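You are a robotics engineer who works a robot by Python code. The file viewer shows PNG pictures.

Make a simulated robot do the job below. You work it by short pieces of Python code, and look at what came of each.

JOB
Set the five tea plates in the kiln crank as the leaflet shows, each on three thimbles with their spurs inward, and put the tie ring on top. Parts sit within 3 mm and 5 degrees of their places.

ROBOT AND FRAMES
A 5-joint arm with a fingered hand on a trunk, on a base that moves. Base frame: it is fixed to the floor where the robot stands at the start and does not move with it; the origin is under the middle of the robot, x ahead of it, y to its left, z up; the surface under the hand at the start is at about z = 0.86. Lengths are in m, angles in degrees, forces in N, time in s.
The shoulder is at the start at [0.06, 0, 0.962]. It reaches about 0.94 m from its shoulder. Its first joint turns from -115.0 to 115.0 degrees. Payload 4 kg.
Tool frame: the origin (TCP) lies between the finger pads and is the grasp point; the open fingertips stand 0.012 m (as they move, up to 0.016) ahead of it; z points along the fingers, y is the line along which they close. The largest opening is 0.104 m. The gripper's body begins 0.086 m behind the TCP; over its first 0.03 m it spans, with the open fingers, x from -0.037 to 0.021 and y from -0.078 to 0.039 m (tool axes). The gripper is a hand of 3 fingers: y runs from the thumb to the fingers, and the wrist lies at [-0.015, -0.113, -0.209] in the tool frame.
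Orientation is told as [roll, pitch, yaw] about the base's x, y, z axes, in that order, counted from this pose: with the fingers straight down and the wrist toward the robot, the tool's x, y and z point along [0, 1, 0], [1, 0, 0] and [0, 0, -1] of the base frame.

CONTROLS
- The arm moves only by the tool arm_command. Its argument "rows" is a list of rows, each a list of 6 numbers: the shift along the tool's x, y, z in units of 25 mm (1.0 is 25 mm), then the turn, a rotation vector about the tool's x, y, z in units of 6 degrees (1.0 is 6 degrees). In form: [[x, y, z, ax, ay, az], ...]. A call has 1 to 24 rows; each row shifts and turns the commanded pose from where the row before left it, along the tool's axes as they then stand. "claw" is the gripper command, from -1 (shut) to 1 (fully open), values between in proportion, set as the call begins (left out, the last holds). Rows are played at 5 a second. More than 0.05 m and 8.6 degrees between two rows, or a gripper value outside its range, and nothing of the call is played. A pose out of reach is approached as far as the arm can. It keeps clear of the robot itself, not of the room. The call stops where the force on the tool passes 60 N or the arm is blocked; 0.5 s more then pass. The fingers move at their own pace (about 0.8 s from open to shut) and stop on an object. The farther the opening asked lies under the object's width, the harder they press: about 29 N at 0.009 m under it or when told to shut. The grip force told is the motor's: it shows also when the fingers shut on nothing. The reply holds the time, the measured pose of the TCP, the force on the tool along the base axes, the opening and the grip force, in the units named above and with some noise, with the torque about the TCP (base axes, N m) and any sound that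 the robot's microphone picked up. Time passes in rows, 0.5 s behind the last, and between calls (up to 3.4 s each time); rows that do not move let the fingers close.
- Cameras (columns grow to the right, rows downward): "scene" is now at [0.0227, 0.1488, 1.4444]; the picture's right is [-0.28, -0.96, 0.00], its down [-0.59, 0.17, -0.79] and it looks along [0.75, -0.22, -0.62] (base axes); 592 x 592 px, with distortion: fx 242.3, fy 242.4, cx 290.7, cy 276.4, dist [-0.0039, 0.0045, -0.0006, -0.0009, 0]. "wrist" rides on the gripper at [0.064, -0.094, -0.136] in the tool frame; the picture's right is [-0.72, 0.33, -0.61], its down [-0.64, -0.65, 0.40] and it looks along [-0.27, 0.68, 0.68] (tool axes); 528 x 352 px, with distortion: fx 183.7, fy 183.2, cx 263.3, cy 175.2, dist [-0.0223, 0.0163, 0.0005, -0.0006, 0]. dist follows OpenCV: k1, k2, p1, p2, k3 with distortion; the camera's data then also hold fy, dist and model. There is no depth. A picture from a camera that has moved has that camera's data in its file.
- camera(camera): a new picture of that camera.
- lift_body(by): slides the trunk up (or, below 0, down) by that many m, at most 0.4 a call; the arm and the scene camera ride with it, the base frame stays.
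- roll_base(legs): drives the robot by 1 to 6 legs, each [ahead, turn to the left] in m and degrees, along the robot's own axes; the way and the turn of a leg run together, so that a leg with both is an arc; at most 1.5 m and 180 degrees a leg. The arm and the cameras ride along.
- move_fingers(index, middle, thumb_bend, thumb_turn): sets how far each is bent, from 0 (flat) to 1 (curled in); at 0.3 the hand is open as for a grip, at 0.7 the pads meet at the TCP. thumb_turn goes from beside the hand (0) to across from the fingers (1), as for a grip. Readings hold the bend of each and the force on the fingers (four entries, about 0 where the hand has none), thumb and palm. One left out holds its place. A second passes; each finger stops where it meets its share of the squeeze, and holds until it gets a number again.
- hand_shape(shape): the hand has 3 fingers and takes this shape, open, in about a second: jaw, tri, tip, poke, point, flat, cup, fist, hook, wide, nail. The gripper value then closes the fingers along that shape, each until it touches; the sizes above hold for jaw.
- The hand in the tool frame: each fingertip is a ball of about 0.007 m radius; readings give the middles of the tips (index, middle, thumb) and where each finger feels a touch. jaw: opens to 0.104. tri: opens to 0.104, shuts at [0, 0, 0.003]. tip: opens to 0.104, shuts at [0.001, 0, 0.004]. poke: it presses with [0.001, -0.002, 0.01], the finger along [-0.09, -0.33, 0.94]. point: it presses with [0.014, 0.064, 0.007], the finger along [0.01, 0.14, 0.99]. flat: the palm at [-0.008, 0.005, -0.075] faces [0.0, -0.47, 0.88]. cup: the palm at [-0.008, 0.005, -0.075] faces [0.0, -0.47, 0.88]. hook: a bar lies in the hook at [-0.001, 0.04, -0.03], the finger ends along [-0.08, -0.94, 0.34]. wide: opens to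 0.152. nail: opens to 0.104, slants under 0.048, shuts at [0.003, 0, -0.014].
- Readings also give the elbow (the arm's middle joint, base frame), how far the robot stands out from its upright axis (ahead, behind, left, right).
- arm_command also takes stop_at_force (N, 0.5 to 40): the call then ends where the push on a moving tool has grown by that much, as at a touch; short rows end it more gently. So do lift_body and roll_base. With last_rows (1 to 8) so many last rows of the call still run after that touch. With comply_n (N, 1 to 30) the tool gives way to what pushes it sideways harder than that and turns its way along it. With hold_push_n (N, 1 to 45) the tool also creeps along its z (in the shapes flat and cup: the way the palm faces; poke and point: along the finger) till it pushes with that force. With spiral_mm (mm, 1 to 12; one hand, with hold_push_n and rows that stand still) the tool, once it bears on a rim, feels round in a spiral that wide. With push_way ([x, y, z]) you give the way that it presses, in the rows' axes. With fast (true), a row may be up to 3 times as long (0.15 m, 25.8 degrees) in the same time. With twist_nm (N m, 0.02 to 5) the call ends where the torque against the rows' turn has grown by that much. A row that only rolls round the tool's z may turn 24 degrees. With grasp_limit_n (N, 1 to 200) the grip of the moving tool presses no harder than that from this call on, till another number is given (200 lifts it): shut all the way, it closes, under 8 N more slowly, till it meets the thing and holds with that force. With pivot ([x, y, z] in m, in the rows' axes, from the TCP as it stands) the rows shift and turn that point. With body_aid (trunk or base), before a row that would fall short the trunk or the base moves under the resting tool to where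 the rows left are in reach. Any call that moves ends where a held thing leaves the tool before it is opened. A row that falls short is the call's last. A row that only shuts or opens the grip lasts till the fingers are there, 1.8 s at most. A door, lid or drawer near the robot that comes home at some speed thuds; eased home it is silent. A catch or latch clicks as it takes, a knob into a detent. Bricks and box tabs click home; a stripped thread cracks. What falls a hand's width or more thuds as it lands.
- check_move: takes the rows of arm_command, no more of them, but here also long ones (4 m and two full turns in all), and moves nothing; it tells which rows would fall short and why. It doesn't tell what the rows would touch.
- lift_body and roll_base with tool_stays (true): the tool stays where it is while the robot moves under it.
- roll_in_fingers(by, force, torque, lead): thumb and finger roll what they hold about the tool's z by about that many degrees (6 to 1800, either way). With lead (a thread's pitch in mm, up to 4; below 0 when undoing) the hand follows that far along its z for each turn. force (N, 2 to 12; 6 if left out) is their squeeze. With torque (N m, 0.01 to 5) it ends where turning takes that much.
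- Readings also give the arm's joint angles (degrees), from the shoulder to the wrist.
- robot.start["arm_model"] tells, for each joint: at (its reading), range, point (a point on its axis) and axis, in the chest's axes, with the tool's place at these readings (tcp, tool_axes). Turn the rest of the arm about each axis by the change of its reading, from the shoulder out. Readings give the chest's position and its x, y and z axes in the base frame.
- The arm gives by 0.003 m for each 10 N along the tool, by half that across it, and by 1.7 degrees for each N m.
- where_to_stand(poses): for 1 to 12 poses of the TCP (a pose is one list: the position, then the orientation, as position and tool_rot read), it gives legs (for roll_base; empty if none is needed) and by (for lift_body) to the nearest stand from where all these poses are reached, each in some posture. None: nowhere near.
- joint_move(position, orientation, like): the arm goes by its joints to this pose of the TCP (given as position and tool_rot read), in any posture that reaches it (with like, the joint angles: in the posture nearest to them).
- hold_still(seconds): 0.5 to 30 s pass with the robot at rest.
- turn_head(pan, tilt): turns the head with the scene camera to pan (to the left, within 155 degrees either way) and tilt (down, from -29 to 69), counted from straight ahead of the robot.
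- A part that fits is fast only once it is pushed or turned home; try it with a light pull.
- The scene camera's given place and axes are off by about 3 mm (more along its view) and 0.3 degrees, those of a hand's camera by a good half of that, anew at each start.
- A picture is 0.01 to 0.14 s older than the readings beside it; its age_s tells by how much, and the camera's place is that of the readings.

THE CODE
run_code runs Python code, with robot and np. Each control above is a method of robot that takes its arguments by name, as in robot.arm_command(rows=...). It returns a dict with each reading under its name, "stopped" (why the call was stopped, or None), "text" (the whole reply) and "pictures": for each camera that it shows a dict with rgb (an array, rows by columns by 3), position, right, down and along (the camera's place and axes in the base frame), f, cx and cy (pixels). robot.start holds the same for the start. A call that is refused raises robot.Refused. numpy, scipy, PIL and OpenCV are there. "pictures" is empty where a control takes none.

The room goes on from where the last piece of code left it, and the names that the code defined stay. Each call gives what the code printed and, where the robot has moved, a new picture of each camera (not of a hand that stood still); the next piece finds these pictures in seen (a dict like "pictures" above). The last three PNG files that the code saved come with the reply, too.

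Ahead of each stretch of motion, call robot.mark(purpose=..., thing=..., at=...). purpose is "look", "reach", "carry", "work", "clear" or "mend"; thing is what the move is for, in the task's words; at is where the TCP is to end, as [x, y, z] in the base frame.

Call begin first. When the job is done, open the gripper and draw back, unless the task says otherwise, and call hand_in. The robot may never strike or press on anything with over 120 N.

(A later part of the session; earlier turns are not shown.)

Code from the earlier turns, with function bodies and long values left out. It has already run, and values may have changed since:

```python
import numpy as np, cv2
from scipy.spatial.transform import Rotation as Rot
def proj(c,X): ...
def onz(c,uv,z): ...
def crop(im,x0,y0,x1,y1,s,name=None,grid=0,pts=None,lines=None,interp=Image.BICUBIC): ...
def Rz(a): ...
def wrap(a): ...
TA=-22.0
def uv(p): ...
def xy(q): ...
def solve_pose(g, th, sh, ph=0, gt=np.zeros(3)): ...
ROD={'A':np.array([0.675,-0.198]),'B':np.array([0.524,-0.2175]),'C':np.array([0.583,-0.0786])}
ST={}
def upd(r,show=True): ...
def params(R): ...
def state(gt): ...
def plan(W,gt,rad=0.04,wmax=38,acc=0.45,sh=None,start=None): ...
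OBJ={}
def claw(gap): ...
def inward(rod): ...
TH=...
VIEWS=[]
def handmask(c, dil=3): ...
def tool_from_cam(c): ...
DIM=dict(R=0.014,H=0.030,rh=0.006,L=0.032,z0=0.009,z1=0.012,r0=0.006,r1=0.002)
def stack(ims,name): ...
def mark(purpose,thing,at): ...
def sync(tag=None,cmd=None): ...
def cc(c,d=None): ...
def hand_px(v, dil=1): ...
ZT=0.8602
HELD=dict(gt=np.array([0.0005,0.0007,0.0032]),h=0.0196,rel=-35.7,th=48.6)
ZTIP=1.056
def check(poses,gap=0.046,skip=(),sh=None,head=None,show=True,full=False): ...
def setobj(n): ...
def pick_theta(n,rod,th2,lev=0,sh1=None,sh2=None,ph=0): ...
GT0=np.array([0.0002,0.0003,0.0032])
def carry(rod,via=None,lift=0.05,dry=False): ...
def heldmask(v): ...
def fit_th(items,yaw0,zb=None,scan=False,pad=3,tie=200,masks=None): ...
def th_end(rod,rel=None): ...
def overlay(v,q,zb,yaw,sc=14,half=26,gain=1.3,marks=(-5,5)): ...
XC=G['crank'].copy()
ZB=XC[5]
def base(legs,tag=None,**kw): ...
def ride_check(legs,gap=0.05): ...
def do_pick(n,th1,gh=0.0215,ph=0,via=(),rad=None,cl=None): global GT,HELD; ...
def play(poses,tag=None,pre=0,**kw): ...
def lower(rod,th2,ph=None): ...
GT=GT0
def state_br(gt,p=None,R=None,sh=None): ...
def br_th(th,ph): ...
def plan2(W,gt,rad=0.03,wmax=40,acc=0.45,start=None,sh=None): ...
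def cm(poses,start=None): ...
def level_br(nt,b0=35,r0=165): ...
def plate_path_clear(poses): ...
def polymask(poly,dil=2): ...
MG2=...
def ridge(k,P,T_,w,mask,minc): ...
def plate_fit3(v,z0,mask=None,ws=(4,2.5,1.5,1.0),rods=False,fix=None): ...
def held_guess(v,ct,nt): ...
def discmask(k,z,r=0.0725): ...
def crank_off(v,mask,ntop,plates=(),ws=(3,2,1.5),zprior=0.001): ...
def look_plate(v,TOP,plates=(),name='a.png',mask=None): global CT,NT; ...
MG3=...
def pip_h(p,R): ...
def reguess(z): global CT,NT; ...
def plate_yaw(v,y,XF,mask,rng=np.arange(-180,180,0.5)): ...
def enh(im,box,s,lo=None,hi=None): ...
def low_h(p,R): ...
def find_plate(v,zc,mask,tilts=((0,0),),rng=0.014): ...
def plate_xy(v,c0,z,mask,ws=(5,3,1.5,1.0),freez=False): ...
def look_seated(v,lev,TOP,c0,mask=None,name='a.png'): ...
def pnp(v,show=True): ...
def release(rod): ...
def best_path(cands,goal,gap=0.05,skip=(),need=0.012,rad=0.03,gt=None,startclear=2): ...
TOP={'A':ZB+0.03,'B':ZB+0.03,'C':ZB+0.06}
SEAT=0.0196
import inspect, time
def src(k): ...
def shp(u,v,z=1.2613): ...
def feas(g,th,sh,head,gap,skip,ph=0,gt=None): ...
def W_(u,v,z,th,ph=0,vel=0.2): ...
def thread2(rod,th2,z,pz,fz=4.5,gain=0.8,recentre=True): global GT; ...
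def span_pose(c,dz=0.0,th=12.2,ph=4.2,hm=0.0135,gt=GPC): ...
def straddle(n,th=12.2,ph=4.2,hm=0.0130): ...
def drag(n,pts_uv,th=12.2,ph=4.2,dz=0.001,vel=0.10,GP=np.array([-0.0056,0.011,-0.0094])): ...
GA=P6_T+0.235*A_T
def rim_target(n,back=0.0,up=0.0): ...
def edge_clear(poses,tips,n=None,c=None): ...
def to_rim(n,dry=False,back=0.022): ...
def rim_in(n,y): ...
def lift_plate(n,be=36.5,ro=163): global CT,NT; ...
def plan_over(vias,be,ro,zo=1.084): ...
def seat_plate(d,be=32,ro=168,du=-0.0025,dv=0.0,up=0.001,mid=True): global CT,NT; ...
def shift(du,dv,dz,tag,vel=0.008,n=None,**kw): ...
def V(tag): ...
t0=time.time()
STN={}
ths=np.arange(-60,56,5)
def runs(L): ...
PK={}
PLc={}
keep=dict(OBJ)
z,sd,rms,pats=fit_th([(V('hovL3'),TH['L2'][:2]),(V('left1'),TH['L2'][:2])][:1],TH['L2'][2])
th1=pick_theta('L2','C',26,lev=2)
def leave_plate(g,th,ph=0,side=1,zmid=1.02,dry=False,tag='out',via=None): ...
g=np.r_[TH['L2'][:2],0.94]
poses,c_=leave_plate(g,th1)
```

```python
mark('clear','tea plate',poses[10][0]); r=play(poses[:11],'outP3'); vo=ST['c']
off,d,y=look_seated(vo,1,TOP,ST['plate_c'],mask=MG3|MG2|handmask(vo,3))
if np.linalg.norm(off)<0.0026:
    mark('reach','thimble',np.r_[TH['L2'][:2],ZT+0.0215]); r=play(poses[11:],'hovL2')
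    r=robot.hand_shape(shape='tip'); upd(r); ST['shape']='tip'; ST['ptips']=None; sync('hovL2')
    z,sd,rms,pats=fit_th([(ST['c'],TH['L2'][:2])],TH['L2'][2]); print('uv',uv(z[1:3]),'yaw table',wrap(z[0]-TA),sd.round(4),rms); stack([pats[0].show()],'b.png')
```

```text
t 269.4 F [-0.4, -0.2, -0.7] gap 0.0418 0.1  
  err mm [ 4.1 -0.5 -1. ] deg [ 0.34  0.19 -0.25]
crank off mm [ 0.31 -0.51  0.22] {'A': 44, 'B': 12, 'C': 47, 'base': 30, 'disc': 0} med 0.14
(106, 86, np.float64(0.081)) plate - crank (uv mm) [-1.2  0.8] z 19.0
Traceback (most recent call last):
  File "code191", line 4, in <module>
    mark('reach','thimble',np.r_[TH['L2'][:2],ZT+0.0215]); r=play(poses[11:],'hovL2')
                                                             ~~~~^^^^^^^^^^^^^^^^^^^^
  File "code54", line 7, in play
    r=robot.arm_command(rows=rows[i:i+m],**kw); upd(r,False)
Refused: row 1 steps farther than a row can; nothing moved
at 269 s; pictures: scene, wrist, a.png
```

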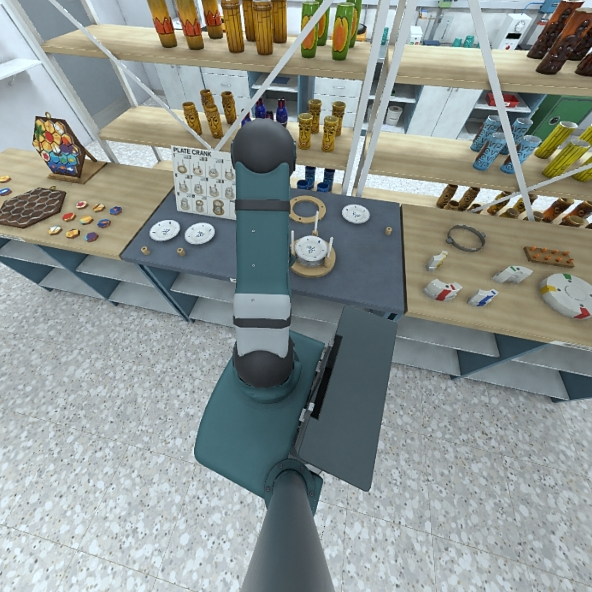

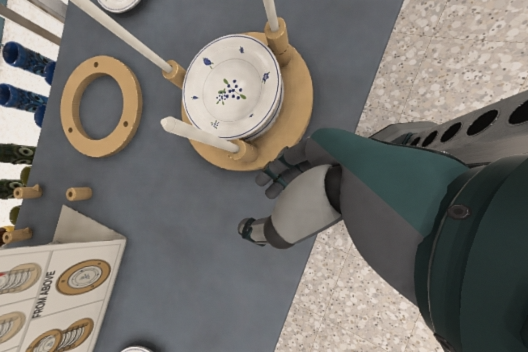

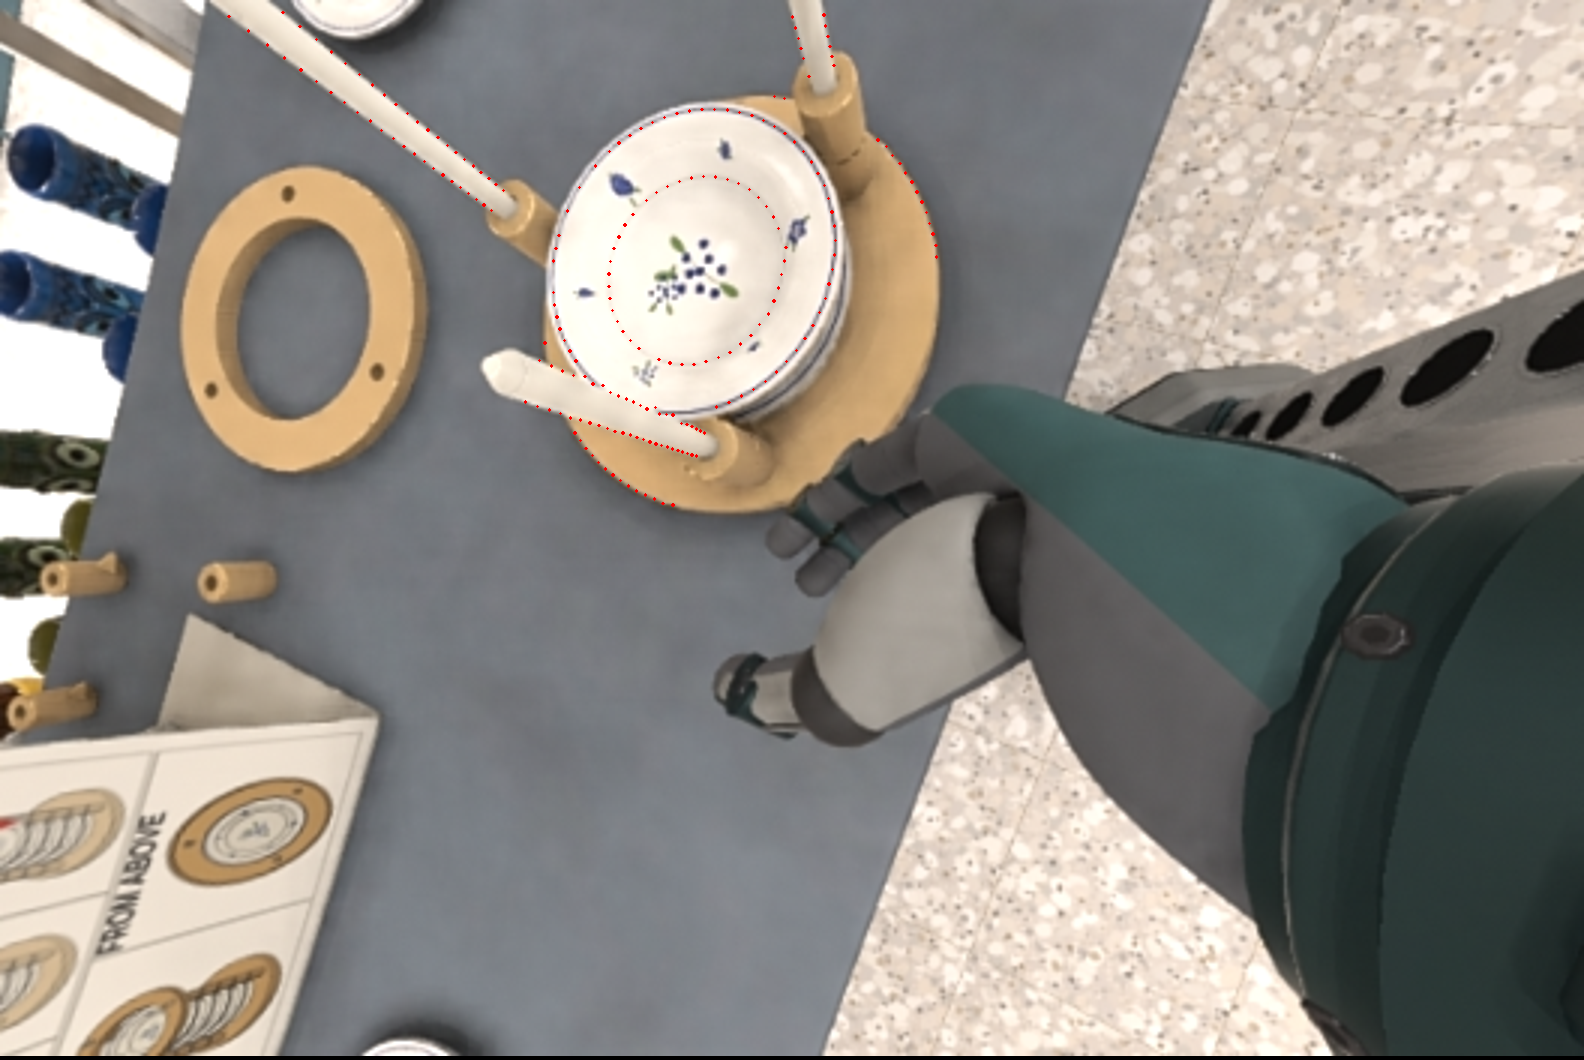

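```python
_play0=play
def fixrows(poses):
    out=[]; p0,Q0=ST['p'],ST['R']
    for p,R in poses:
        rv=Rot.from_matrix(Q0.T@R).as_rotvec(); n=int(max(np.ceil(np.degrees(np.linalg.norm(rv))/8.55),np.ceil(np.linalg.norm(p-p0)/0.0495),1))
        for j in range(1,n): out.append((p0+(p-p0)*j/n,Q0@Rot.from_rotvec(rv*j/n).as_matrix()))
        out.append((p,R)); p0,Q0=p,R
    return out
def play(poses,tag=None,pre=0,**kw): return _play0(fixrows(poses),tag,pre,**kw)
ST['plate_c']=XC[:2]+xy([-0.0014,0.0009])
r=play(poses[11:],'hovL2')
r=robot.hand_shape(shape='tip'); upd(r); ST['shape']='tip'; ST['ptips']=None; sync('hovL2')
z,sd,rms,pats=fit_th([(ST['c'],TH['L2'][:2])],TH['L2'][2]); print('uv',uv(z[1:3]),'yaw table',wrap(z[0]-TA),sd.round(4),rms); stack([pats[0].show()],'b.png')
```

```text
t 272.7 F [-0.1, -0.5, -0.9] gap 0.0418 0.1  
t 276.5 F [0.5, -0.7, 0.3] gap 0.0418 0.0  
  err mm [ 1.6 -2.4 -3.2] deg [-0.29  0.33 -0.04]
t 277.4 stop None p [0.7096, 0.4023, 0.939] [-36.4, 0.4, 68.0] F [-0.2, -0.4, -0.2] [0.02, 0.02, 0.02] gap 0.0961 0.1
uv [0.5084 0.6413] yaw table 17.491283132161414 [19137.1573     0.         0.    ] 2.7622430856084983
at 280 s; pictures: scene, wrist, b.png
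```

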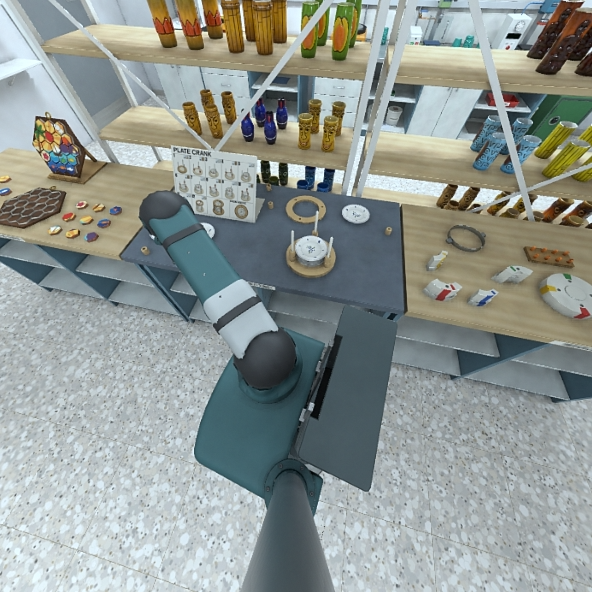

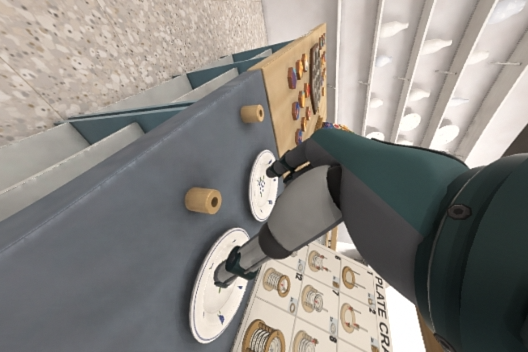

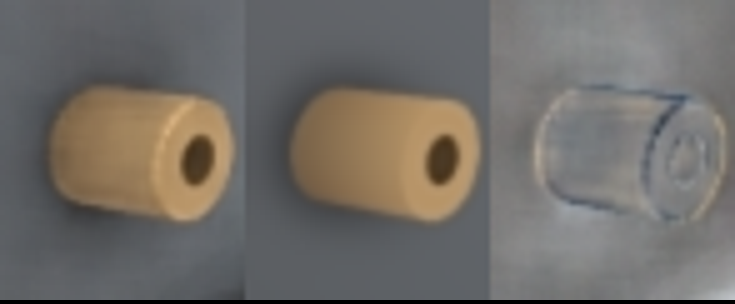

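```python
TH['L2'][:2]=list(z[1:3]); setobj('L2')
def views_of(n,maxd=0.45,tags=None):
    out=[]
    for i,x in enumerate(VIEWS):
        if x['rgb'].shape[1]!=528: continue
        k=cc(x); X=np.r_[TH[n][:2],ZT+0.015]; d=X-np.array(k['position'])
        if d@np.array(k['along'])<0.03 or np.linalg.norm(d)>maxd: continue
        u=proj(k,X[None])[0]
        if 8<u[0]<520 and 8<u[1]<344 and not hand_px(x)[int(u[1]),int(u[0])]: out.append((i,x['tag'],round(float(np.linalg.norm(d)),2),round(float(wrap(np.degrees(np.arctan2(d[1],d[0]))-TH[n][2])))))
    return out
vs=views_of('L2'); print(vs); ims=[]
for i,t,d,a in vs:
    if t=='hovL2': continue
    try:
        zz,sd,rms,pats=fit_th([(VIEWS[i],TH['L2'][:2])],TH['L2'][2]); print(t,uv(zz[1:3]),round(float(wrap(zz[0]-TA)),1),sd[0].round(1),round(rms,1)); ims.append(pats[0].show())
    except Exception as e: print(t,e)
x=V('left1'); k=cc(x); tp=onz(k,np.array([[134.6,336.8]]),ZT+0.0167)[0]; dd=tp[:2]-np.array(TH['L2'][:2]); print('left1 tip',np.linalg.norm(dd),np.degrees(np.arctan2(dd[1],dd[0]))-TA)
ims.append(overlay(x,TH['L2'][:2],ZT,TH['L2'][2],sc=8))
stack(ims[-5:],'a.png')
```

```text
[(78, 'hovL3', 0.27, -14), (79, 'atL3', 0.23, -17), (80, 'gripL3', 0.23, -17), (115, 'hovL2', 0.21, -21), (116, 'hovL2', 0.21, -21)]
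hovL3 [0.5076 0.6411] 57.3 0.8 2.6
atL3 [0.5085 0.6409] 52.6 20743.4 3.0
gripL3 [0.5081 0.6411] 45.9 20002.2 2.9
left1 tip 0.027676319133559623 60.5284816190605
at 280 s; pictures: a.png
```

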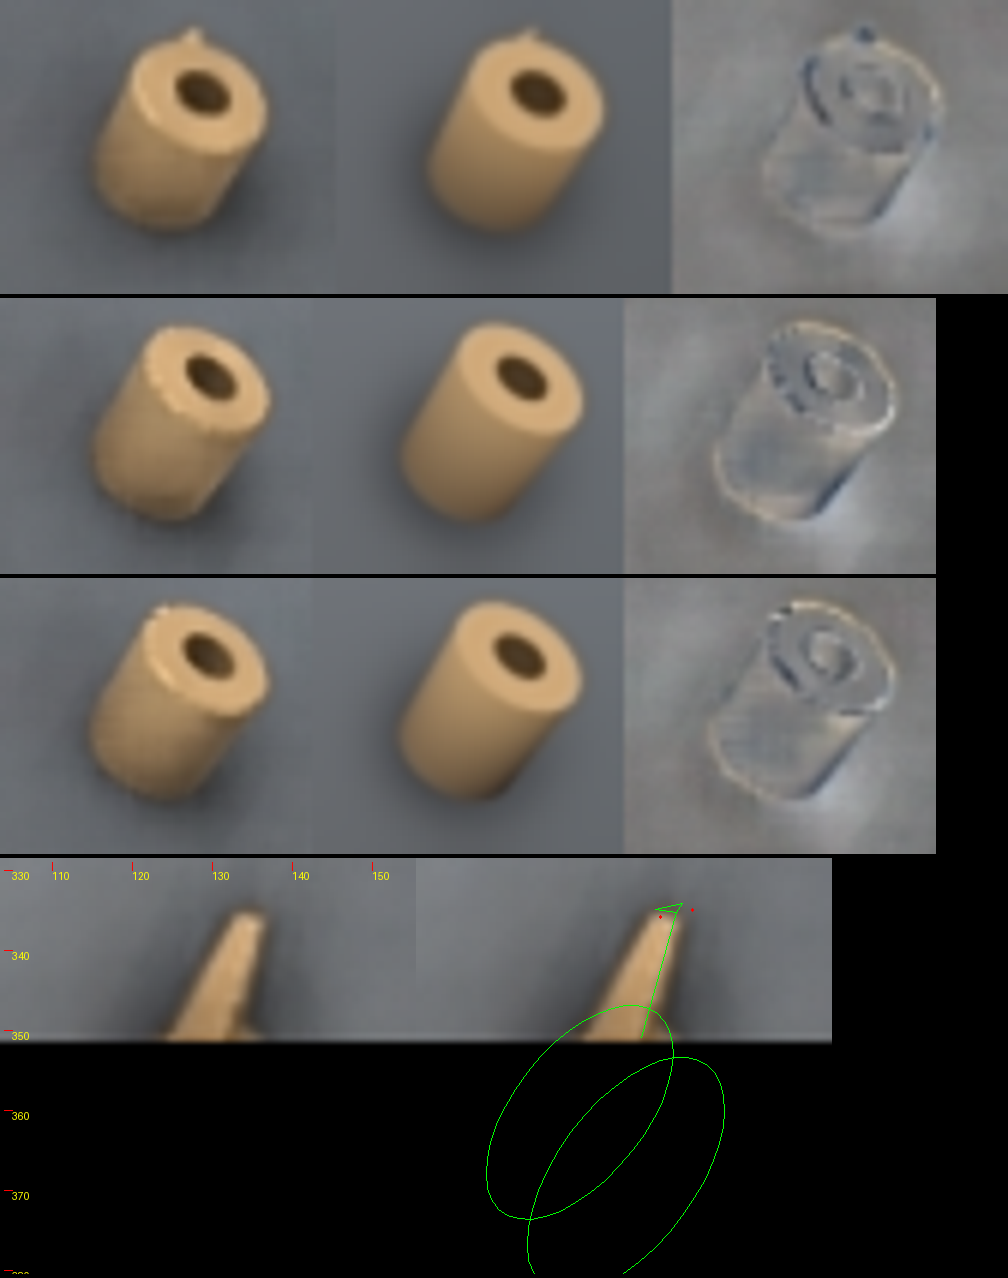

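```python
TH['L2'][2]=58.0+TA; th1=pick_theta('L2','C',27,lev=2); print(th1)
ok=do_pick('L2',th1,cl=claw(0.05)); print(ok)
if ok: HELD['rel']=float(wrap(TH['L2'][2]-params(ST['R'])[0])); print(HELD, th_end('C'))
```

```text
-35.91450985543287
5 rows; joint margins [ 83.  83.  68. 100. 121.] | clear: table 14(ttip@4) P2 45(ttip@4) P1 73(ftip@4) L1 78(finger@4) leaf 252(ftip@1)
t 282.2 F [-0.4, 0.0, -0.6] gap 0.0459 0.1  
  err mm [-0.3 -0.5 -0.5] deg [-0.22 -0.27  0.33]
 before [ 0.7116  0.4041 36.    ] 5.4 off along/across mm [ 0.6 -0. ] h 0.021 rms 2.9
t 283.7 stop None p [0.7101, 0.4034, 0.884] [-36.3, 0.1, 68.0] F [0.0, -1.2, -1.3] [0.0, -0.01, 0.02] gap 0.0192 3.7
  tips [[-0.0005, 0.0144, 0.0038], [-0.0084, -0.004, -0.0487], [-0.0003, -0.0213, 0.0027]] ff [4.1, 0.1, 0.1, 0.0, 4.0, 0.0]
 after [ 0.7114  0.4017 35.9999] 6.6 3.6 {'n': 'L2', 'gt': array([-0.0004, -0.0015,  0.0037]), 'h': 0.020620577524766426, 'rel': -32.01118532803389, 'th': -36.253999246822765, 'ph': 0, 'rel0': -32.01108650581699}
True
{'n': 'L2', 'gt': array([-0.0004, -0.0015,  0.0037]), 'h': 0.020620577524766426, 'rel': -32.01108650581699, 'th': -36.253999246822765, 'ph': 0, 'rel0': -32.01108650581699} 26.54842542391854
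at 284 s; pictures: scene, wrist, b.png
```

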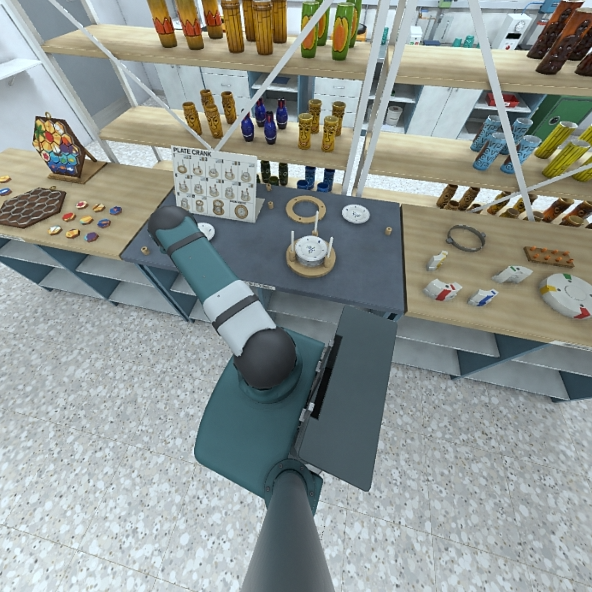

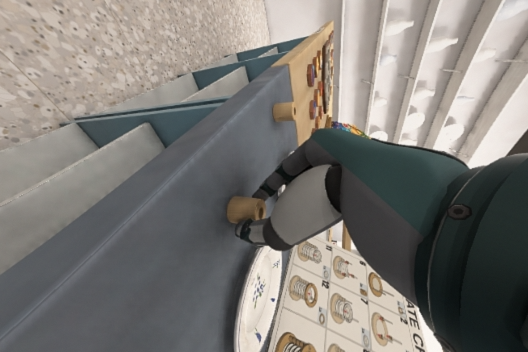

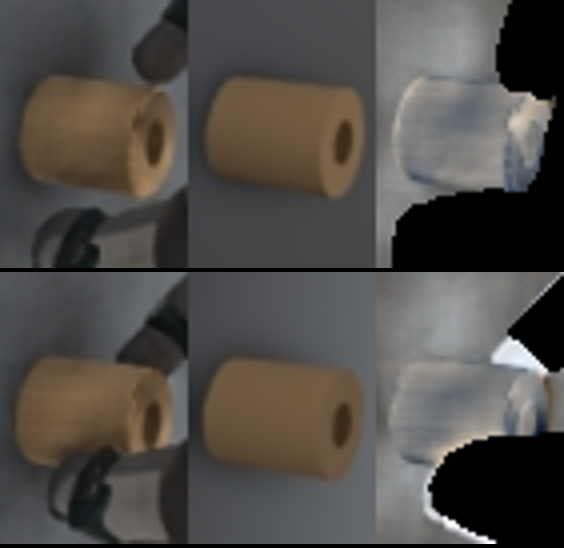

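```python
z=carry('C',via=[[*xy([0.555,0.30]),1.11]])
```

```text
16 rows; joint margins [ 40.  38.  18.  93. 121.] | clear: table 21(ftip@0) rodC 24(ttip@15) P2 47(ttip@0) P1 82(ftip@0) L1 87(finger@0)
held (0.0269, 'P2', 0)
t 287.3 F [0.0, 1.2, -0.3] gap 0.0196 4.2  
  err mm [-4.4  1.2  2.3] deg [-0.06 -0.11  0.1 ]
pnp [-0.5 -0.4 -0.2  0.7 -1.3  0. ] [(257, 0.25)]
in tool [ 0.0004 -0.0027  0.002 ] rel -32.0 +- 10.5 yaw -7.2 tilt [ 0.5 -0.8] rms 4.55
bottom-rod mm [-6.4  2. ] state-rod [-4.9  0.8] 1.0867205897718595
at 287 s; pictures: scene, wrist, a.png
```

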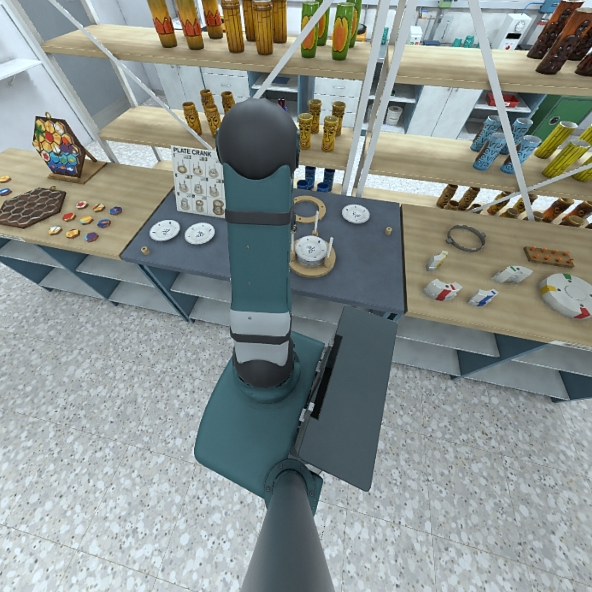

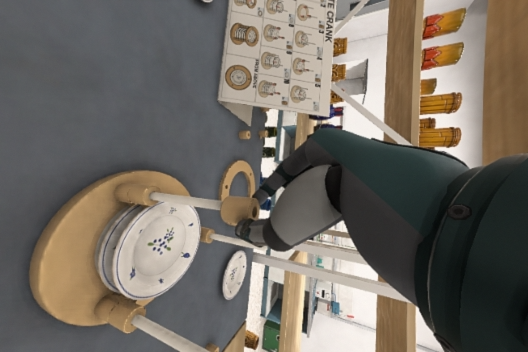

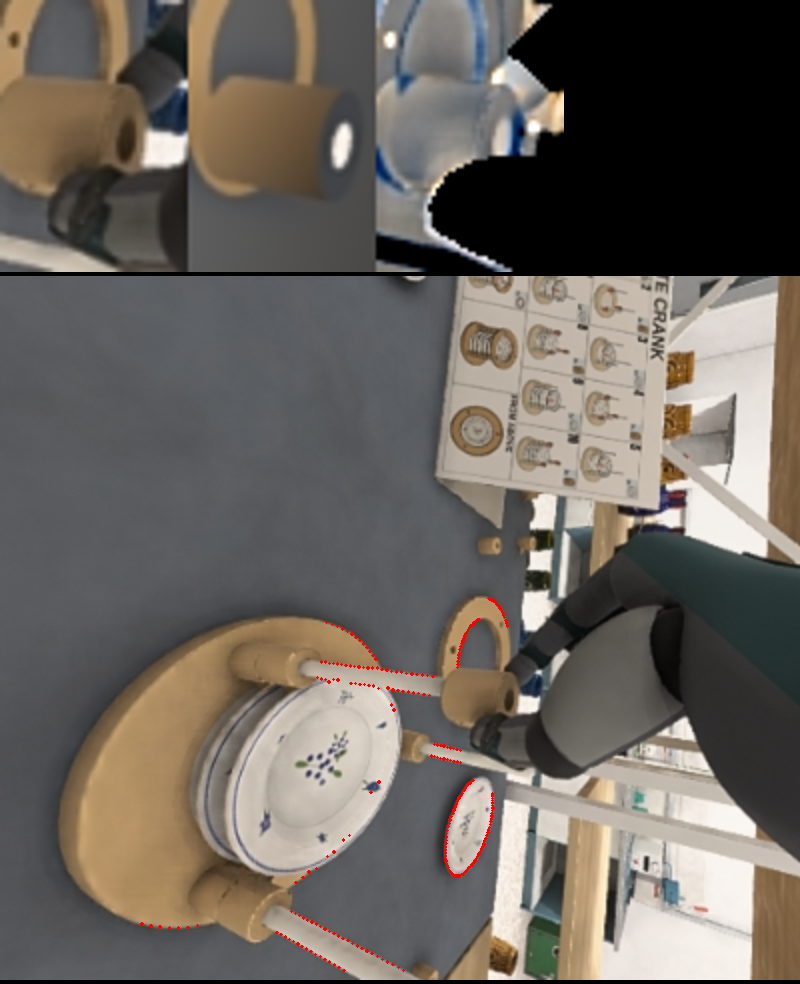

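```python
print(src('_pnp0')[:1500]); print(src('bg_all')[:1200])
v=ST['c']; g0=V('gripL2')
def th_lines(k,ps):
    Rm=Rot.from_rotvec([ps[4],ps[5],0],degrees=True).as_matrix(); a=np.radians(np.arange(0,361,9))
    return [proj(k,np.c_[r_*np.cos(a),r_*np.sin(a),np.full(len(a),h_)]@Rm.T+ps[:3]) for r_,h_ in ((DIM['R'],0),(DIM['R'],DIM['H']),(DIM['rh'],DIM['H']))]
def nominal(x):
    p,R=tool_from_cam(x); g=p+R@HELD['gt']; return np.r_[g-[0,0,HELD['h']],0,0,0]
stack([np.hstack([np.array(crop(np.clip(x['rgb']*1.5,0,255),212,185,272,235,12,grid=10,lines=L)) for L in ([],th_lines(cc(x),nominal(x)))]) for x in (g0,v)],'a.png')
print(ST['r']['fingertips'],ST['r']['touch'],ST['r']['finger forces'])
```

```text
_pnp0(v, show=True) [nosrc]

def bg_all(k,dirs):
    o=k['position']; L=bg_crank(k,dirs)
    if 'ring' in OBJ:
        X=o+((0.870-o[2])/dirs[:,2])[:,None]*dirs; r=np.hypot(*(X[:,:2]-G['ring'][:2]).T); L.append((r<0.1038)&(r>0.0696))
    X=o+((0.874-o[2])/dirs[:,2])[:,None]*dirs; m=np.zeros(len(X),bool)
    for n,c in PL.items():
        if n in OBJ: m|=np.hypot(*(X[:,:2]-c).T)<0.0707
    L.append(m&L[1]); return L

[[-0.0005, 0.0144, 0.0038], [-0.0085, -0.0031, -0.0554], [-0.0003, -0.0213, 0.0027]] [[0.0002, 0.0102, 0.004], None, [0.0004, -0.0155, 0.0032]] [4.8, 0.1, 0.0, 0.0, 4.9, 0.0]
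at 287 s; pictures: a.png
```

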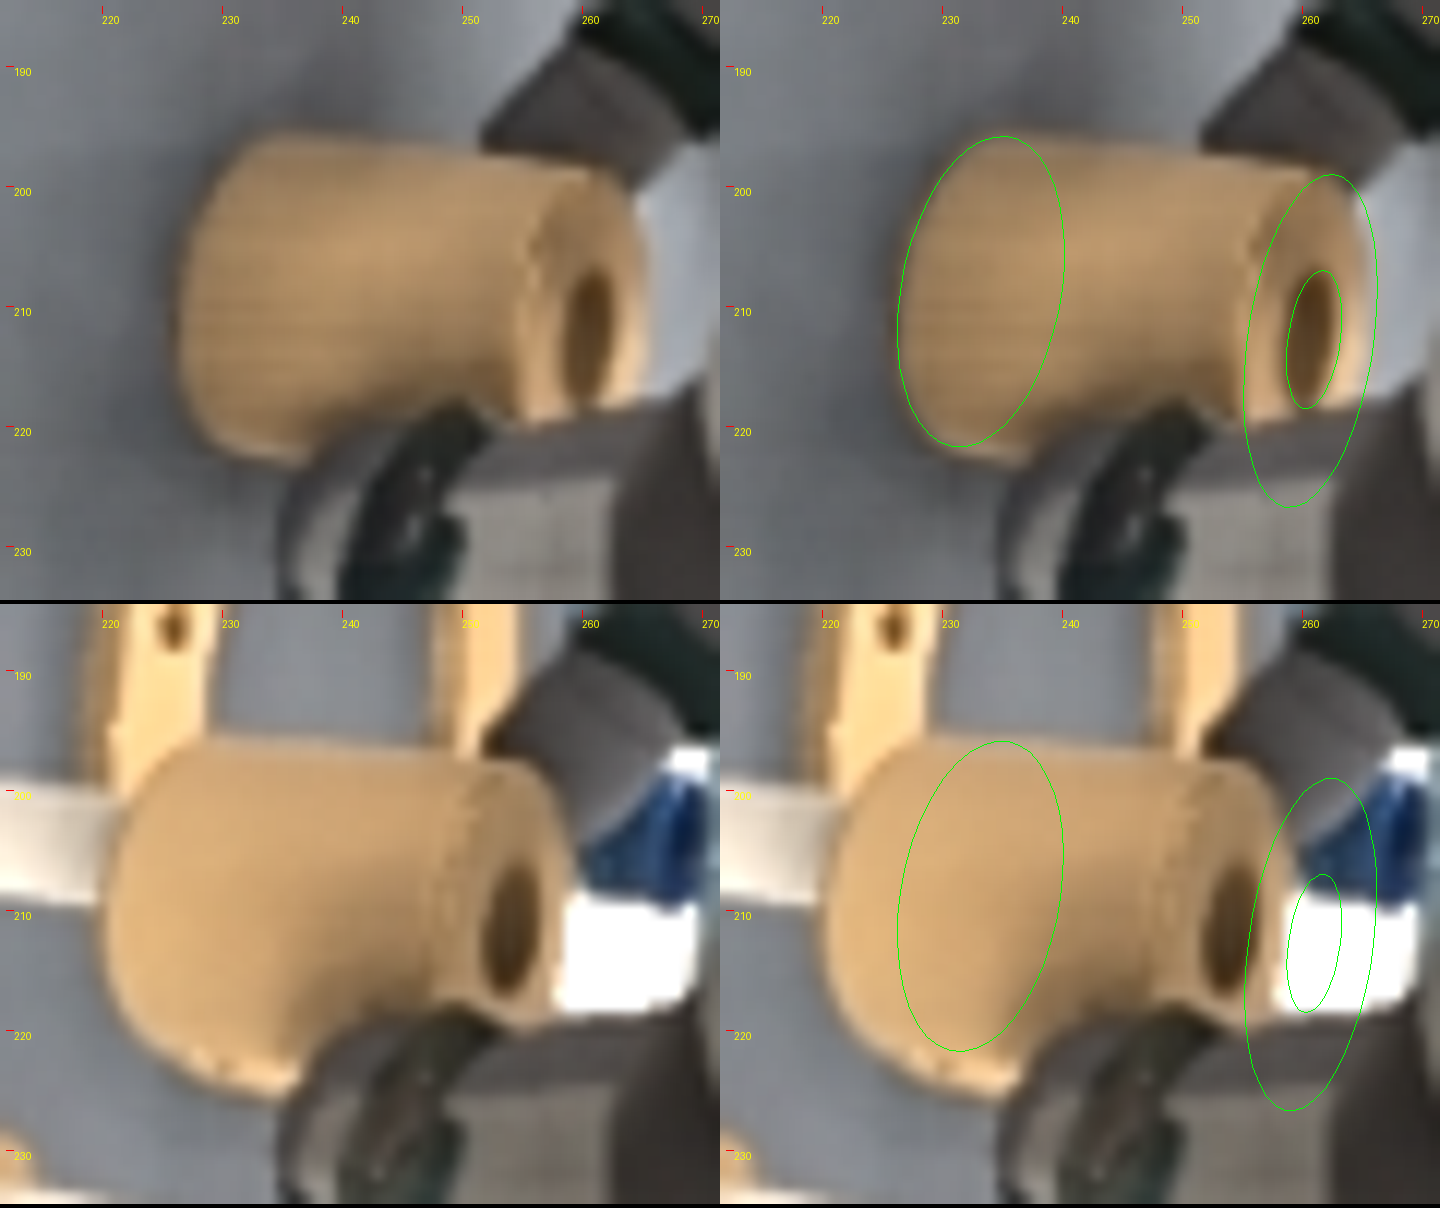

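```python
_pnp1=pnp
def pnp(v,show=True):
    k=cc(v); m=v.get('mask'); m=np.zeros(v['rgb'].shape[:2],bool) if m is None else m
    for l in range(ST['lev']): m=m|discmask(k,np.r_[XC[:2],ZB+0.03*l+SEAT,0,0],r=0.074)
    v['mask']=m; return _pnp1(v,show)
v=ST['c']; M=pnp(v); HELD['h']+=0.0066
p_,R_=tool_from_cam(v); print('thimble-rod mm',((p_+R_@GT)[:2]-ROD['C'])*1000,(state(GT)[:2]-ROD['C'])*1000)
r=None
q=ROD['C'].copy(); th,ph=HELD['th'],HELD['ph']; s=state(GT); h=HELD['h']; e=(p_+R_@GT)[:2]-s[:2]; qa=s[:2]+0.85*(q-e-s[:2]); th2=th_end('C')
z1=ZTIP-(DIM['H']-h)-0.005
poses=plan([[*qa,ZTIP+h+0.002,th,ph,0.02],[*qa,z1,th,ph,0.025],[*q,z1-0.010,th2,ph,0.025]],GT,rad=[0.002,0.006,0],wmax=25); c_=check(poses,0.026,skip=['rodC','sC']); assert c_[0]>0.002 and c_[1]>0.5
r=play(poses+[poses[-1]],'pivC',stop_at_force=4.5,grasp_limit_n=6,claw=-1); print(r['fingertips'],r.get('touch'),r['finger forces'])
v=ST['c']; v['use']=['ring','P5']; v['mask']=handmask(v,4)|heldmask(v); M=pnp(v); s=state(GT); print('state-rod',((s[:2]-q)*1000).round(1),s[2:],'yaw err by rel',round(float(wrap(params(ST['R'])[0]+HELD['rel']-inward('C'))),1))
stack([overlay(v,q,s[2]-HELD['h'],inward('C'),gain=1.5)],'a.png')
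```

```text
pnp [-0.5 -0.4 -0.2  0.7 -1.2  0. ] [(221, 0.24)]
thimble-rod mm [-4.8499  0.7812] [-4.8499  0.7812]
29 rows; joint margins [ 34.  41.  18.  88. 121.] | clear: rodC 17(mid@25) rodB 75(palm@28) rodA 89(finger@27) pl 120(ftip@28) sA 142(ftip@28)
t 290.8 F [1.2, -3.1, -0.8] gap 0.0188 6.6  
t 294.2 F [0.0, -1.7, -0.5] gap 0.0197 5.6  
  err mm [-0.6  0.2  0.4] deg [ 0.43  0.13 -0.25]
[[0.0011, 0.0151, 0.0045], [-0.0088, -0.0024, -0.059], [0.0012, -0.0204, 0.0032]] [[0.0011, 0.0114, 0.0045], None, [0.0014, -0.0145, 0.0035]] [7.0, 0.1, 0.0, 0.0, 5.7, 0.1]
pnp [ 0.3 -0.5 -0.5 -0.4 -0.9 -0.2] [(141, 0.15)]
state-rod [-0.4 -0.3] [ 1.0384 26.7648  0.3648] yaw err by rel -0.3
at 294 s; pictures: scene, wrist, a.png
```

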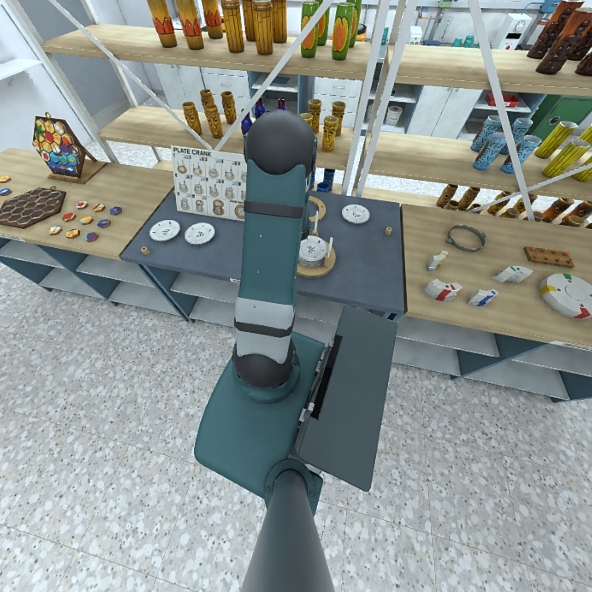

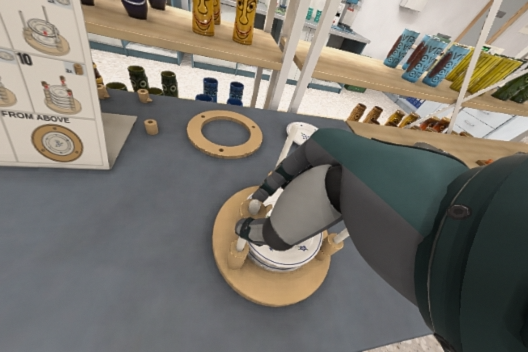

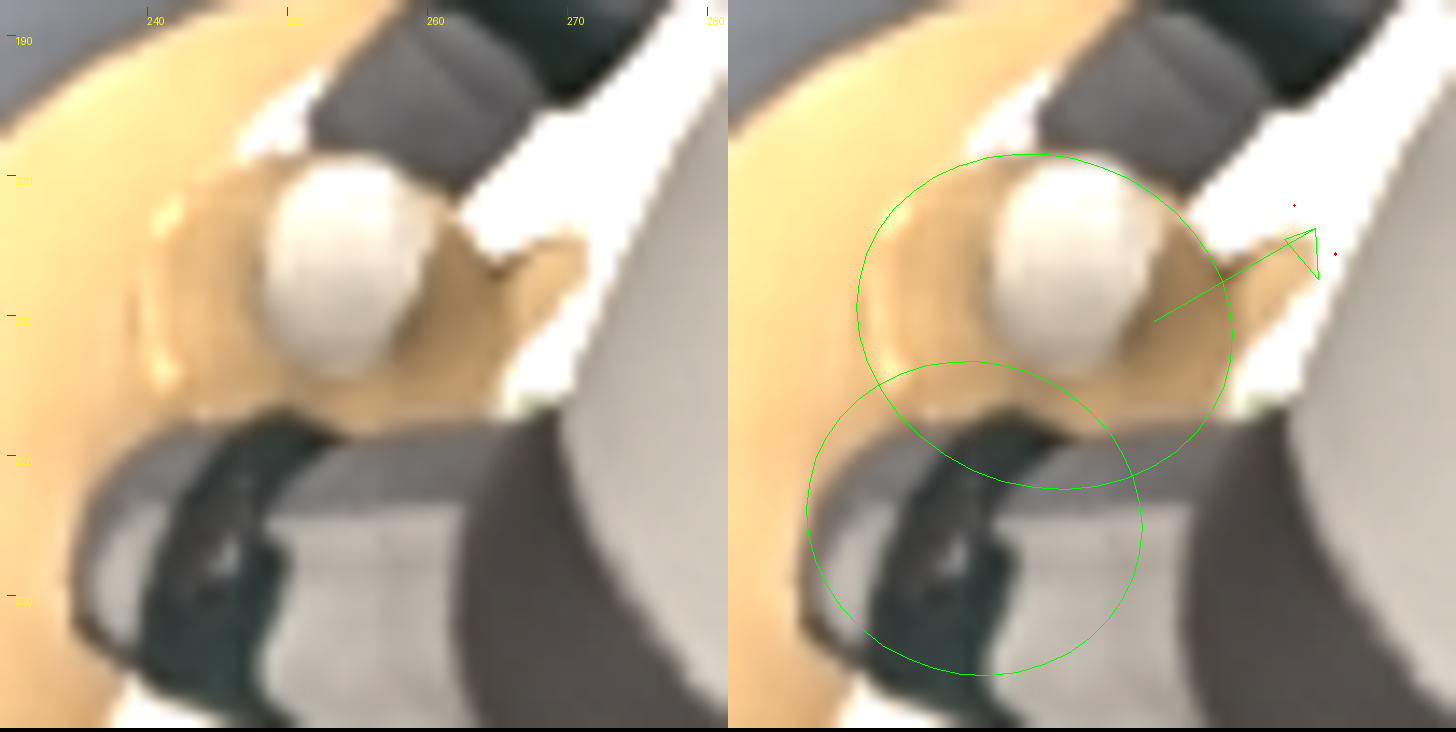

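```python
z=lower('C',th_end('C'))
```

```text
6 rows; joint margins [ 34.  49.  20.  85. 132.] | clear: rodC 13(mid@4) pl 56(ftip@5) rodB 62(palm@4) crank 86(ttip@5) rodA 87(finger@1)
t 295.9 F [2.2, -0.1, 0.2] gap 0.0196 5.6  
  err mm [-0.4  0.7  1. ] deg [-0.08 -0.29  0.05]
t 297.5 F [0.1, 0.4, 0.5] gap 0.0208 5.8 STOP stopped in row 5: the force on the tool changed by as much as was aske 
  err mm [ 0.9 -0.5  3.9] deg [-0.07 -0.23  0.08]
pnp [-0.2 -0.4 -0.8  0.1  0.3 -0.6] [(188, 0.2)]
seat: state-rod [ 0.7 -0.9] z-zs mm -2.0 [26.7062 -0.1837] yaw err by rel 0.0
C off mm [-0.9 -0.2] zb 0.9431 yaw err 2.3 +- 0.5 tilt [ 1.1 -0. ] rms 3.63
at 298 s; pictures: scene, wrist, a.png
```

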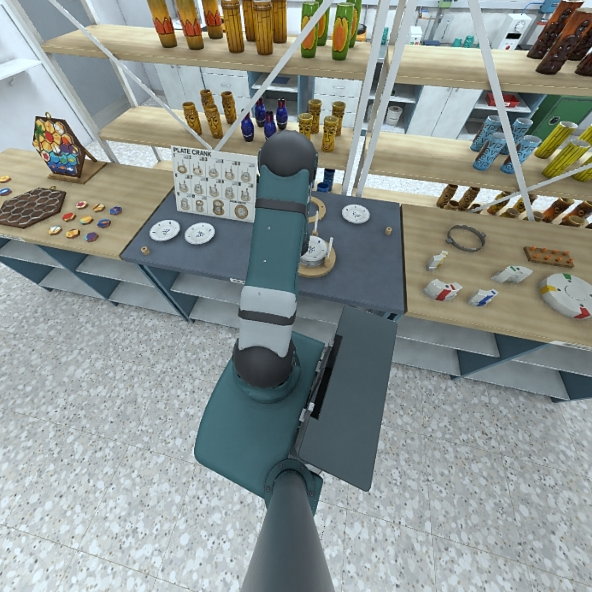

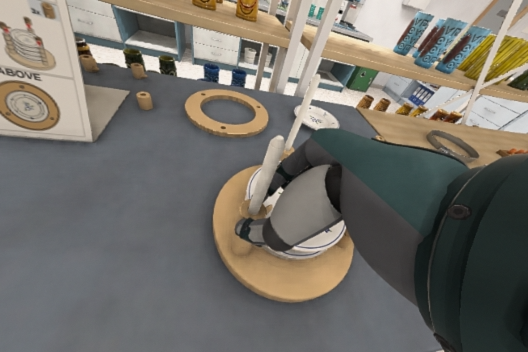

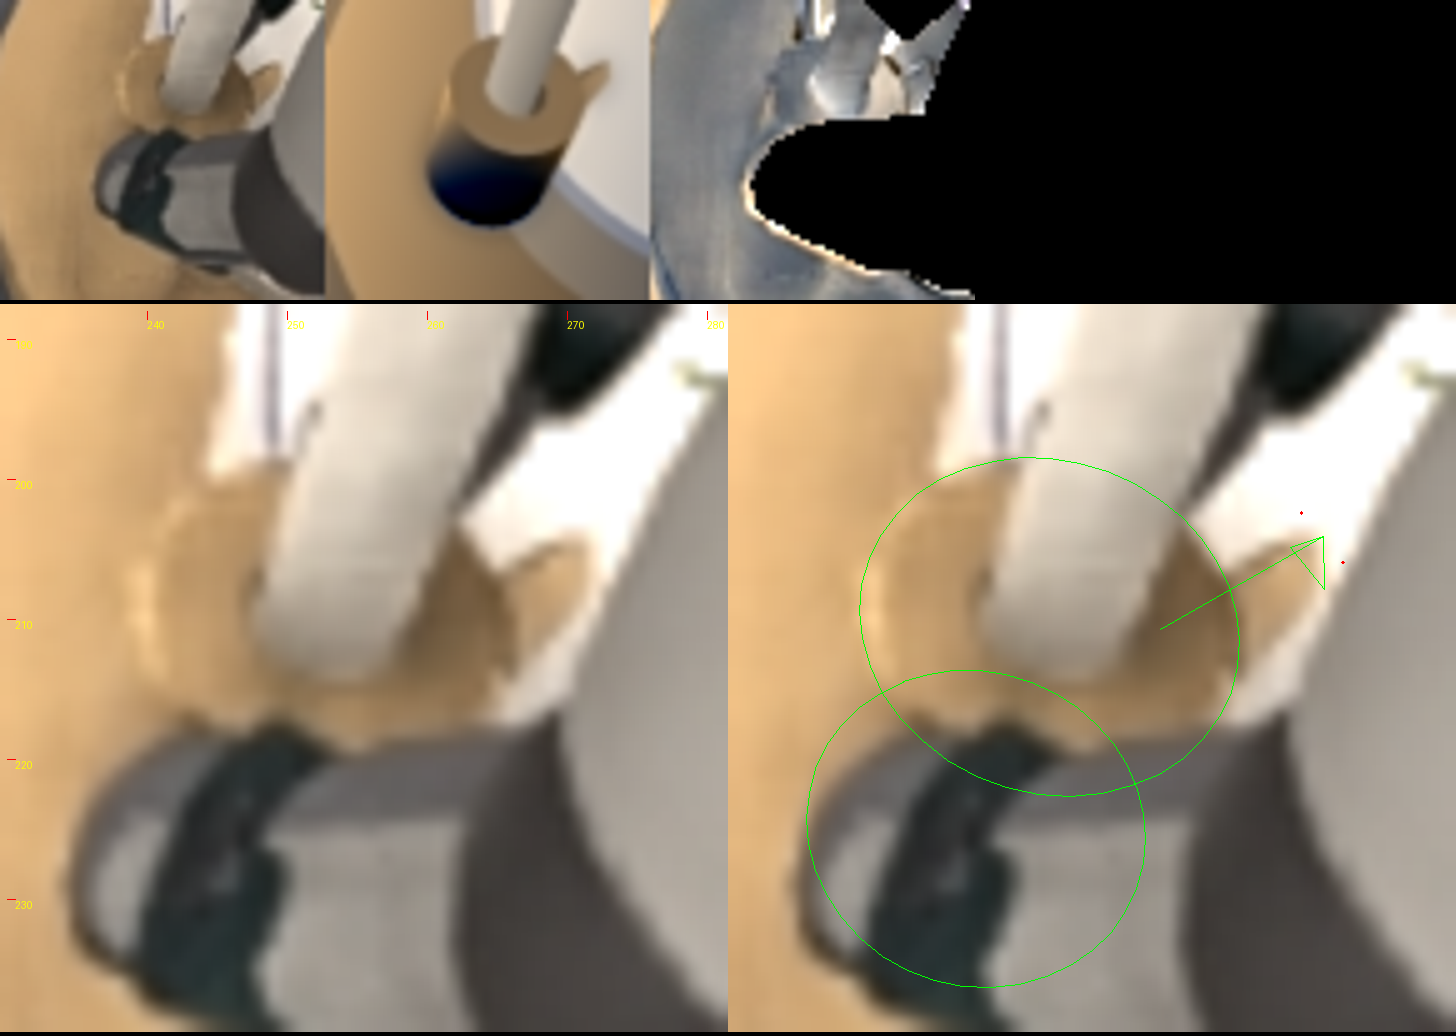

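```python
release('C'); TOP['C']=ZB+0.09
s=state(GT0); su=uv(s[:2]); cands=[]
for du in (-0.01,0,0.006):
  for dv in (-0.015,-0.008,0):
    for th in (27,33):
        cands.append([W_(su[0]+du,su[1]+dv,s[2]+0.045,th,0,0.12),W_(su[0]+du,su[1]+dv,1.08,36,0,0.2)])
mv=best_path(cands,[W_(0.64,0.135,1.095,41,0,0.2)],skip=['sC'],need=0.01); c_=check(mv,0.05); assert c_[0]>0.005
mark('clear','thimble',mv[-1][0]); play(mv,'outC2')
v=ST['c']; v['use']=['ring']; v['mask']=handmask(v,4); M=pnp(v); stack([overlay(v,ROD['C'],ZB+0.06,inward('C'),sc=14,half=22)],'a.png')
print(ride_check([[0.165,0]]))
sh1=shp(0.0725,0.243); print(pick_theta('M2','B',-47,lev=2,sh1=sh1,sh2=sh1))
```

```text
gap 0.0495 [0.0, 0.1, 0.0, 0.0, 0.0, 0.0]
best 12.9 ('rodC', 'ttip') 7 rows [([0.572, 0.133], [1.014, 27.0, 0.0]), ([0.572, 0.133], [1.08, 36.0, 0.0])]
7 rows; joint margins [ 33.  45.  17.  85. 117.] | clear: sC 7(ttip@0) rodC 13(ttip@2) rodB 57(palm@1) pl 58(ftip@0) rodA 59(ftip@6)
t 300.9 F [0.6, 0.1, -0.5] gap 0.0487 0.1  
  err mm [-0.2 -1.4 -1.7] deg [-0.04  0.27  0.07]
pnp [ 0.1  0.  -0.6 -0.4  0.6 -0.4] [(149, 0.16)]
ride: arm (np.float64(0.064), 'rodC', 'thumb') base to uprights 0.085 end uv [0.062  0.1871] shoulder [0.0729 0.2463] head 80.5 tcp [0.666  0.2949]
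(np.float64(0.064), np.float64(0.085))
46.921941894570345
at 301 s; pictures: scene, wrist, a.png
```

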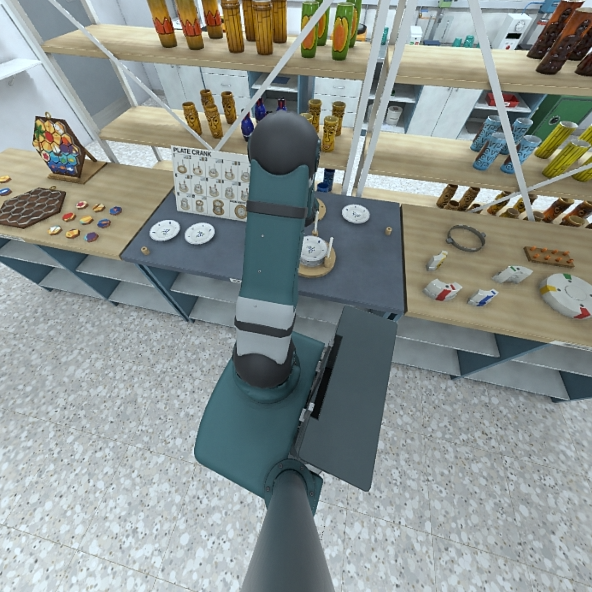

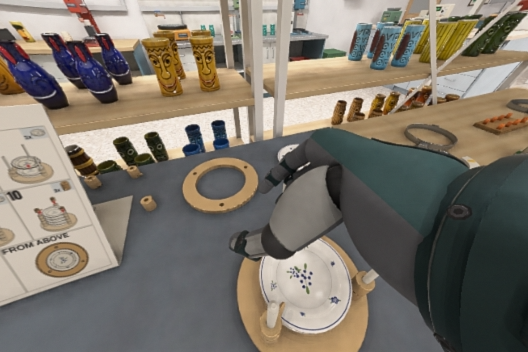

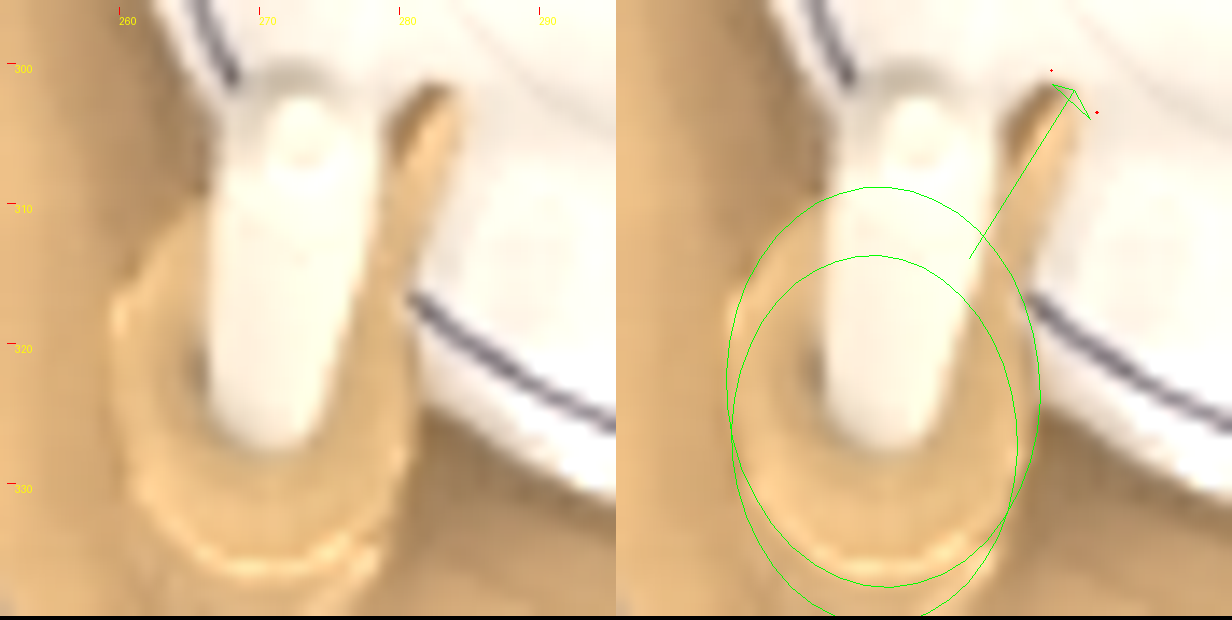

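```python
g1=np.r_[TH['M2'][:2],ZT+0.0205]
mark('reach','thimble',g1); r=base([[0.165,0]],'toM2')
th1=pick_theta('M2','B',-48,lev=2); print(th1, feas(g1,th1,ST['sh'],ST['head'],0.05,['M2']))
poses=plan([[*(g1[:2]-0.015*Rz(TA+6)[:2,0]),0.975,th1,0,0.22],[*g1[:2],0.935,th1,0,0.1]],GT0,rad=0.03); c_=check(poses,0.05); assert c_[0]>0.01 and c_[1]>1
play(poses,'hovM2')
z,sd,rms,pats=fit_th([(ST['c'],TH['M2'][:2])],TH['M2'][2]); print('uv',uv(z[1:3]),'yaw table',wrap(z[0]-TA),sd.round(4),rms); stack([pats[0].show()],'b.png')
```

```text
t 302.9 stop None p [0.7264, 0.0234, 1.0955] [40.8, -0.1, -61.7] F [-0.7, -0.1, -0.4] [-0.02, -0.03, 0.0] gap 0.0487 0.0
base [0.1281, 0.1483, 58.6] shoulder uv [0.0715 0.2439] 1.261136 head 80.6 q [79.3, 30.4, 0.0, 120.1, 0.0, -23.4, 55.1] {}
45.819182187353476 (np.float64(0.012495956214924275), 'table:ttip', np.float64(-40.451909750913))
10 rows; joint margins [ 33.  50.  28.  92. 112.] | clear: leaf 23(ttip@6) M2 38(ftip@9) table 67(ttip@9) ring 77(ftip@9) rodC 95(fore@9)
t 305.2 F [0.6, 0.2, -0.7] gap 0.0487 0.0  
  err mm [1.4 1.4 0.3] deg [-0.1   0.25  0.2 ]
uv [0.9018 0.329 ] yaw table -0.9672048083729408 [0.2628 0.     0.0001] 0.6479328978882865
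at 305 s; pictures: scene, wrist, b.png
```

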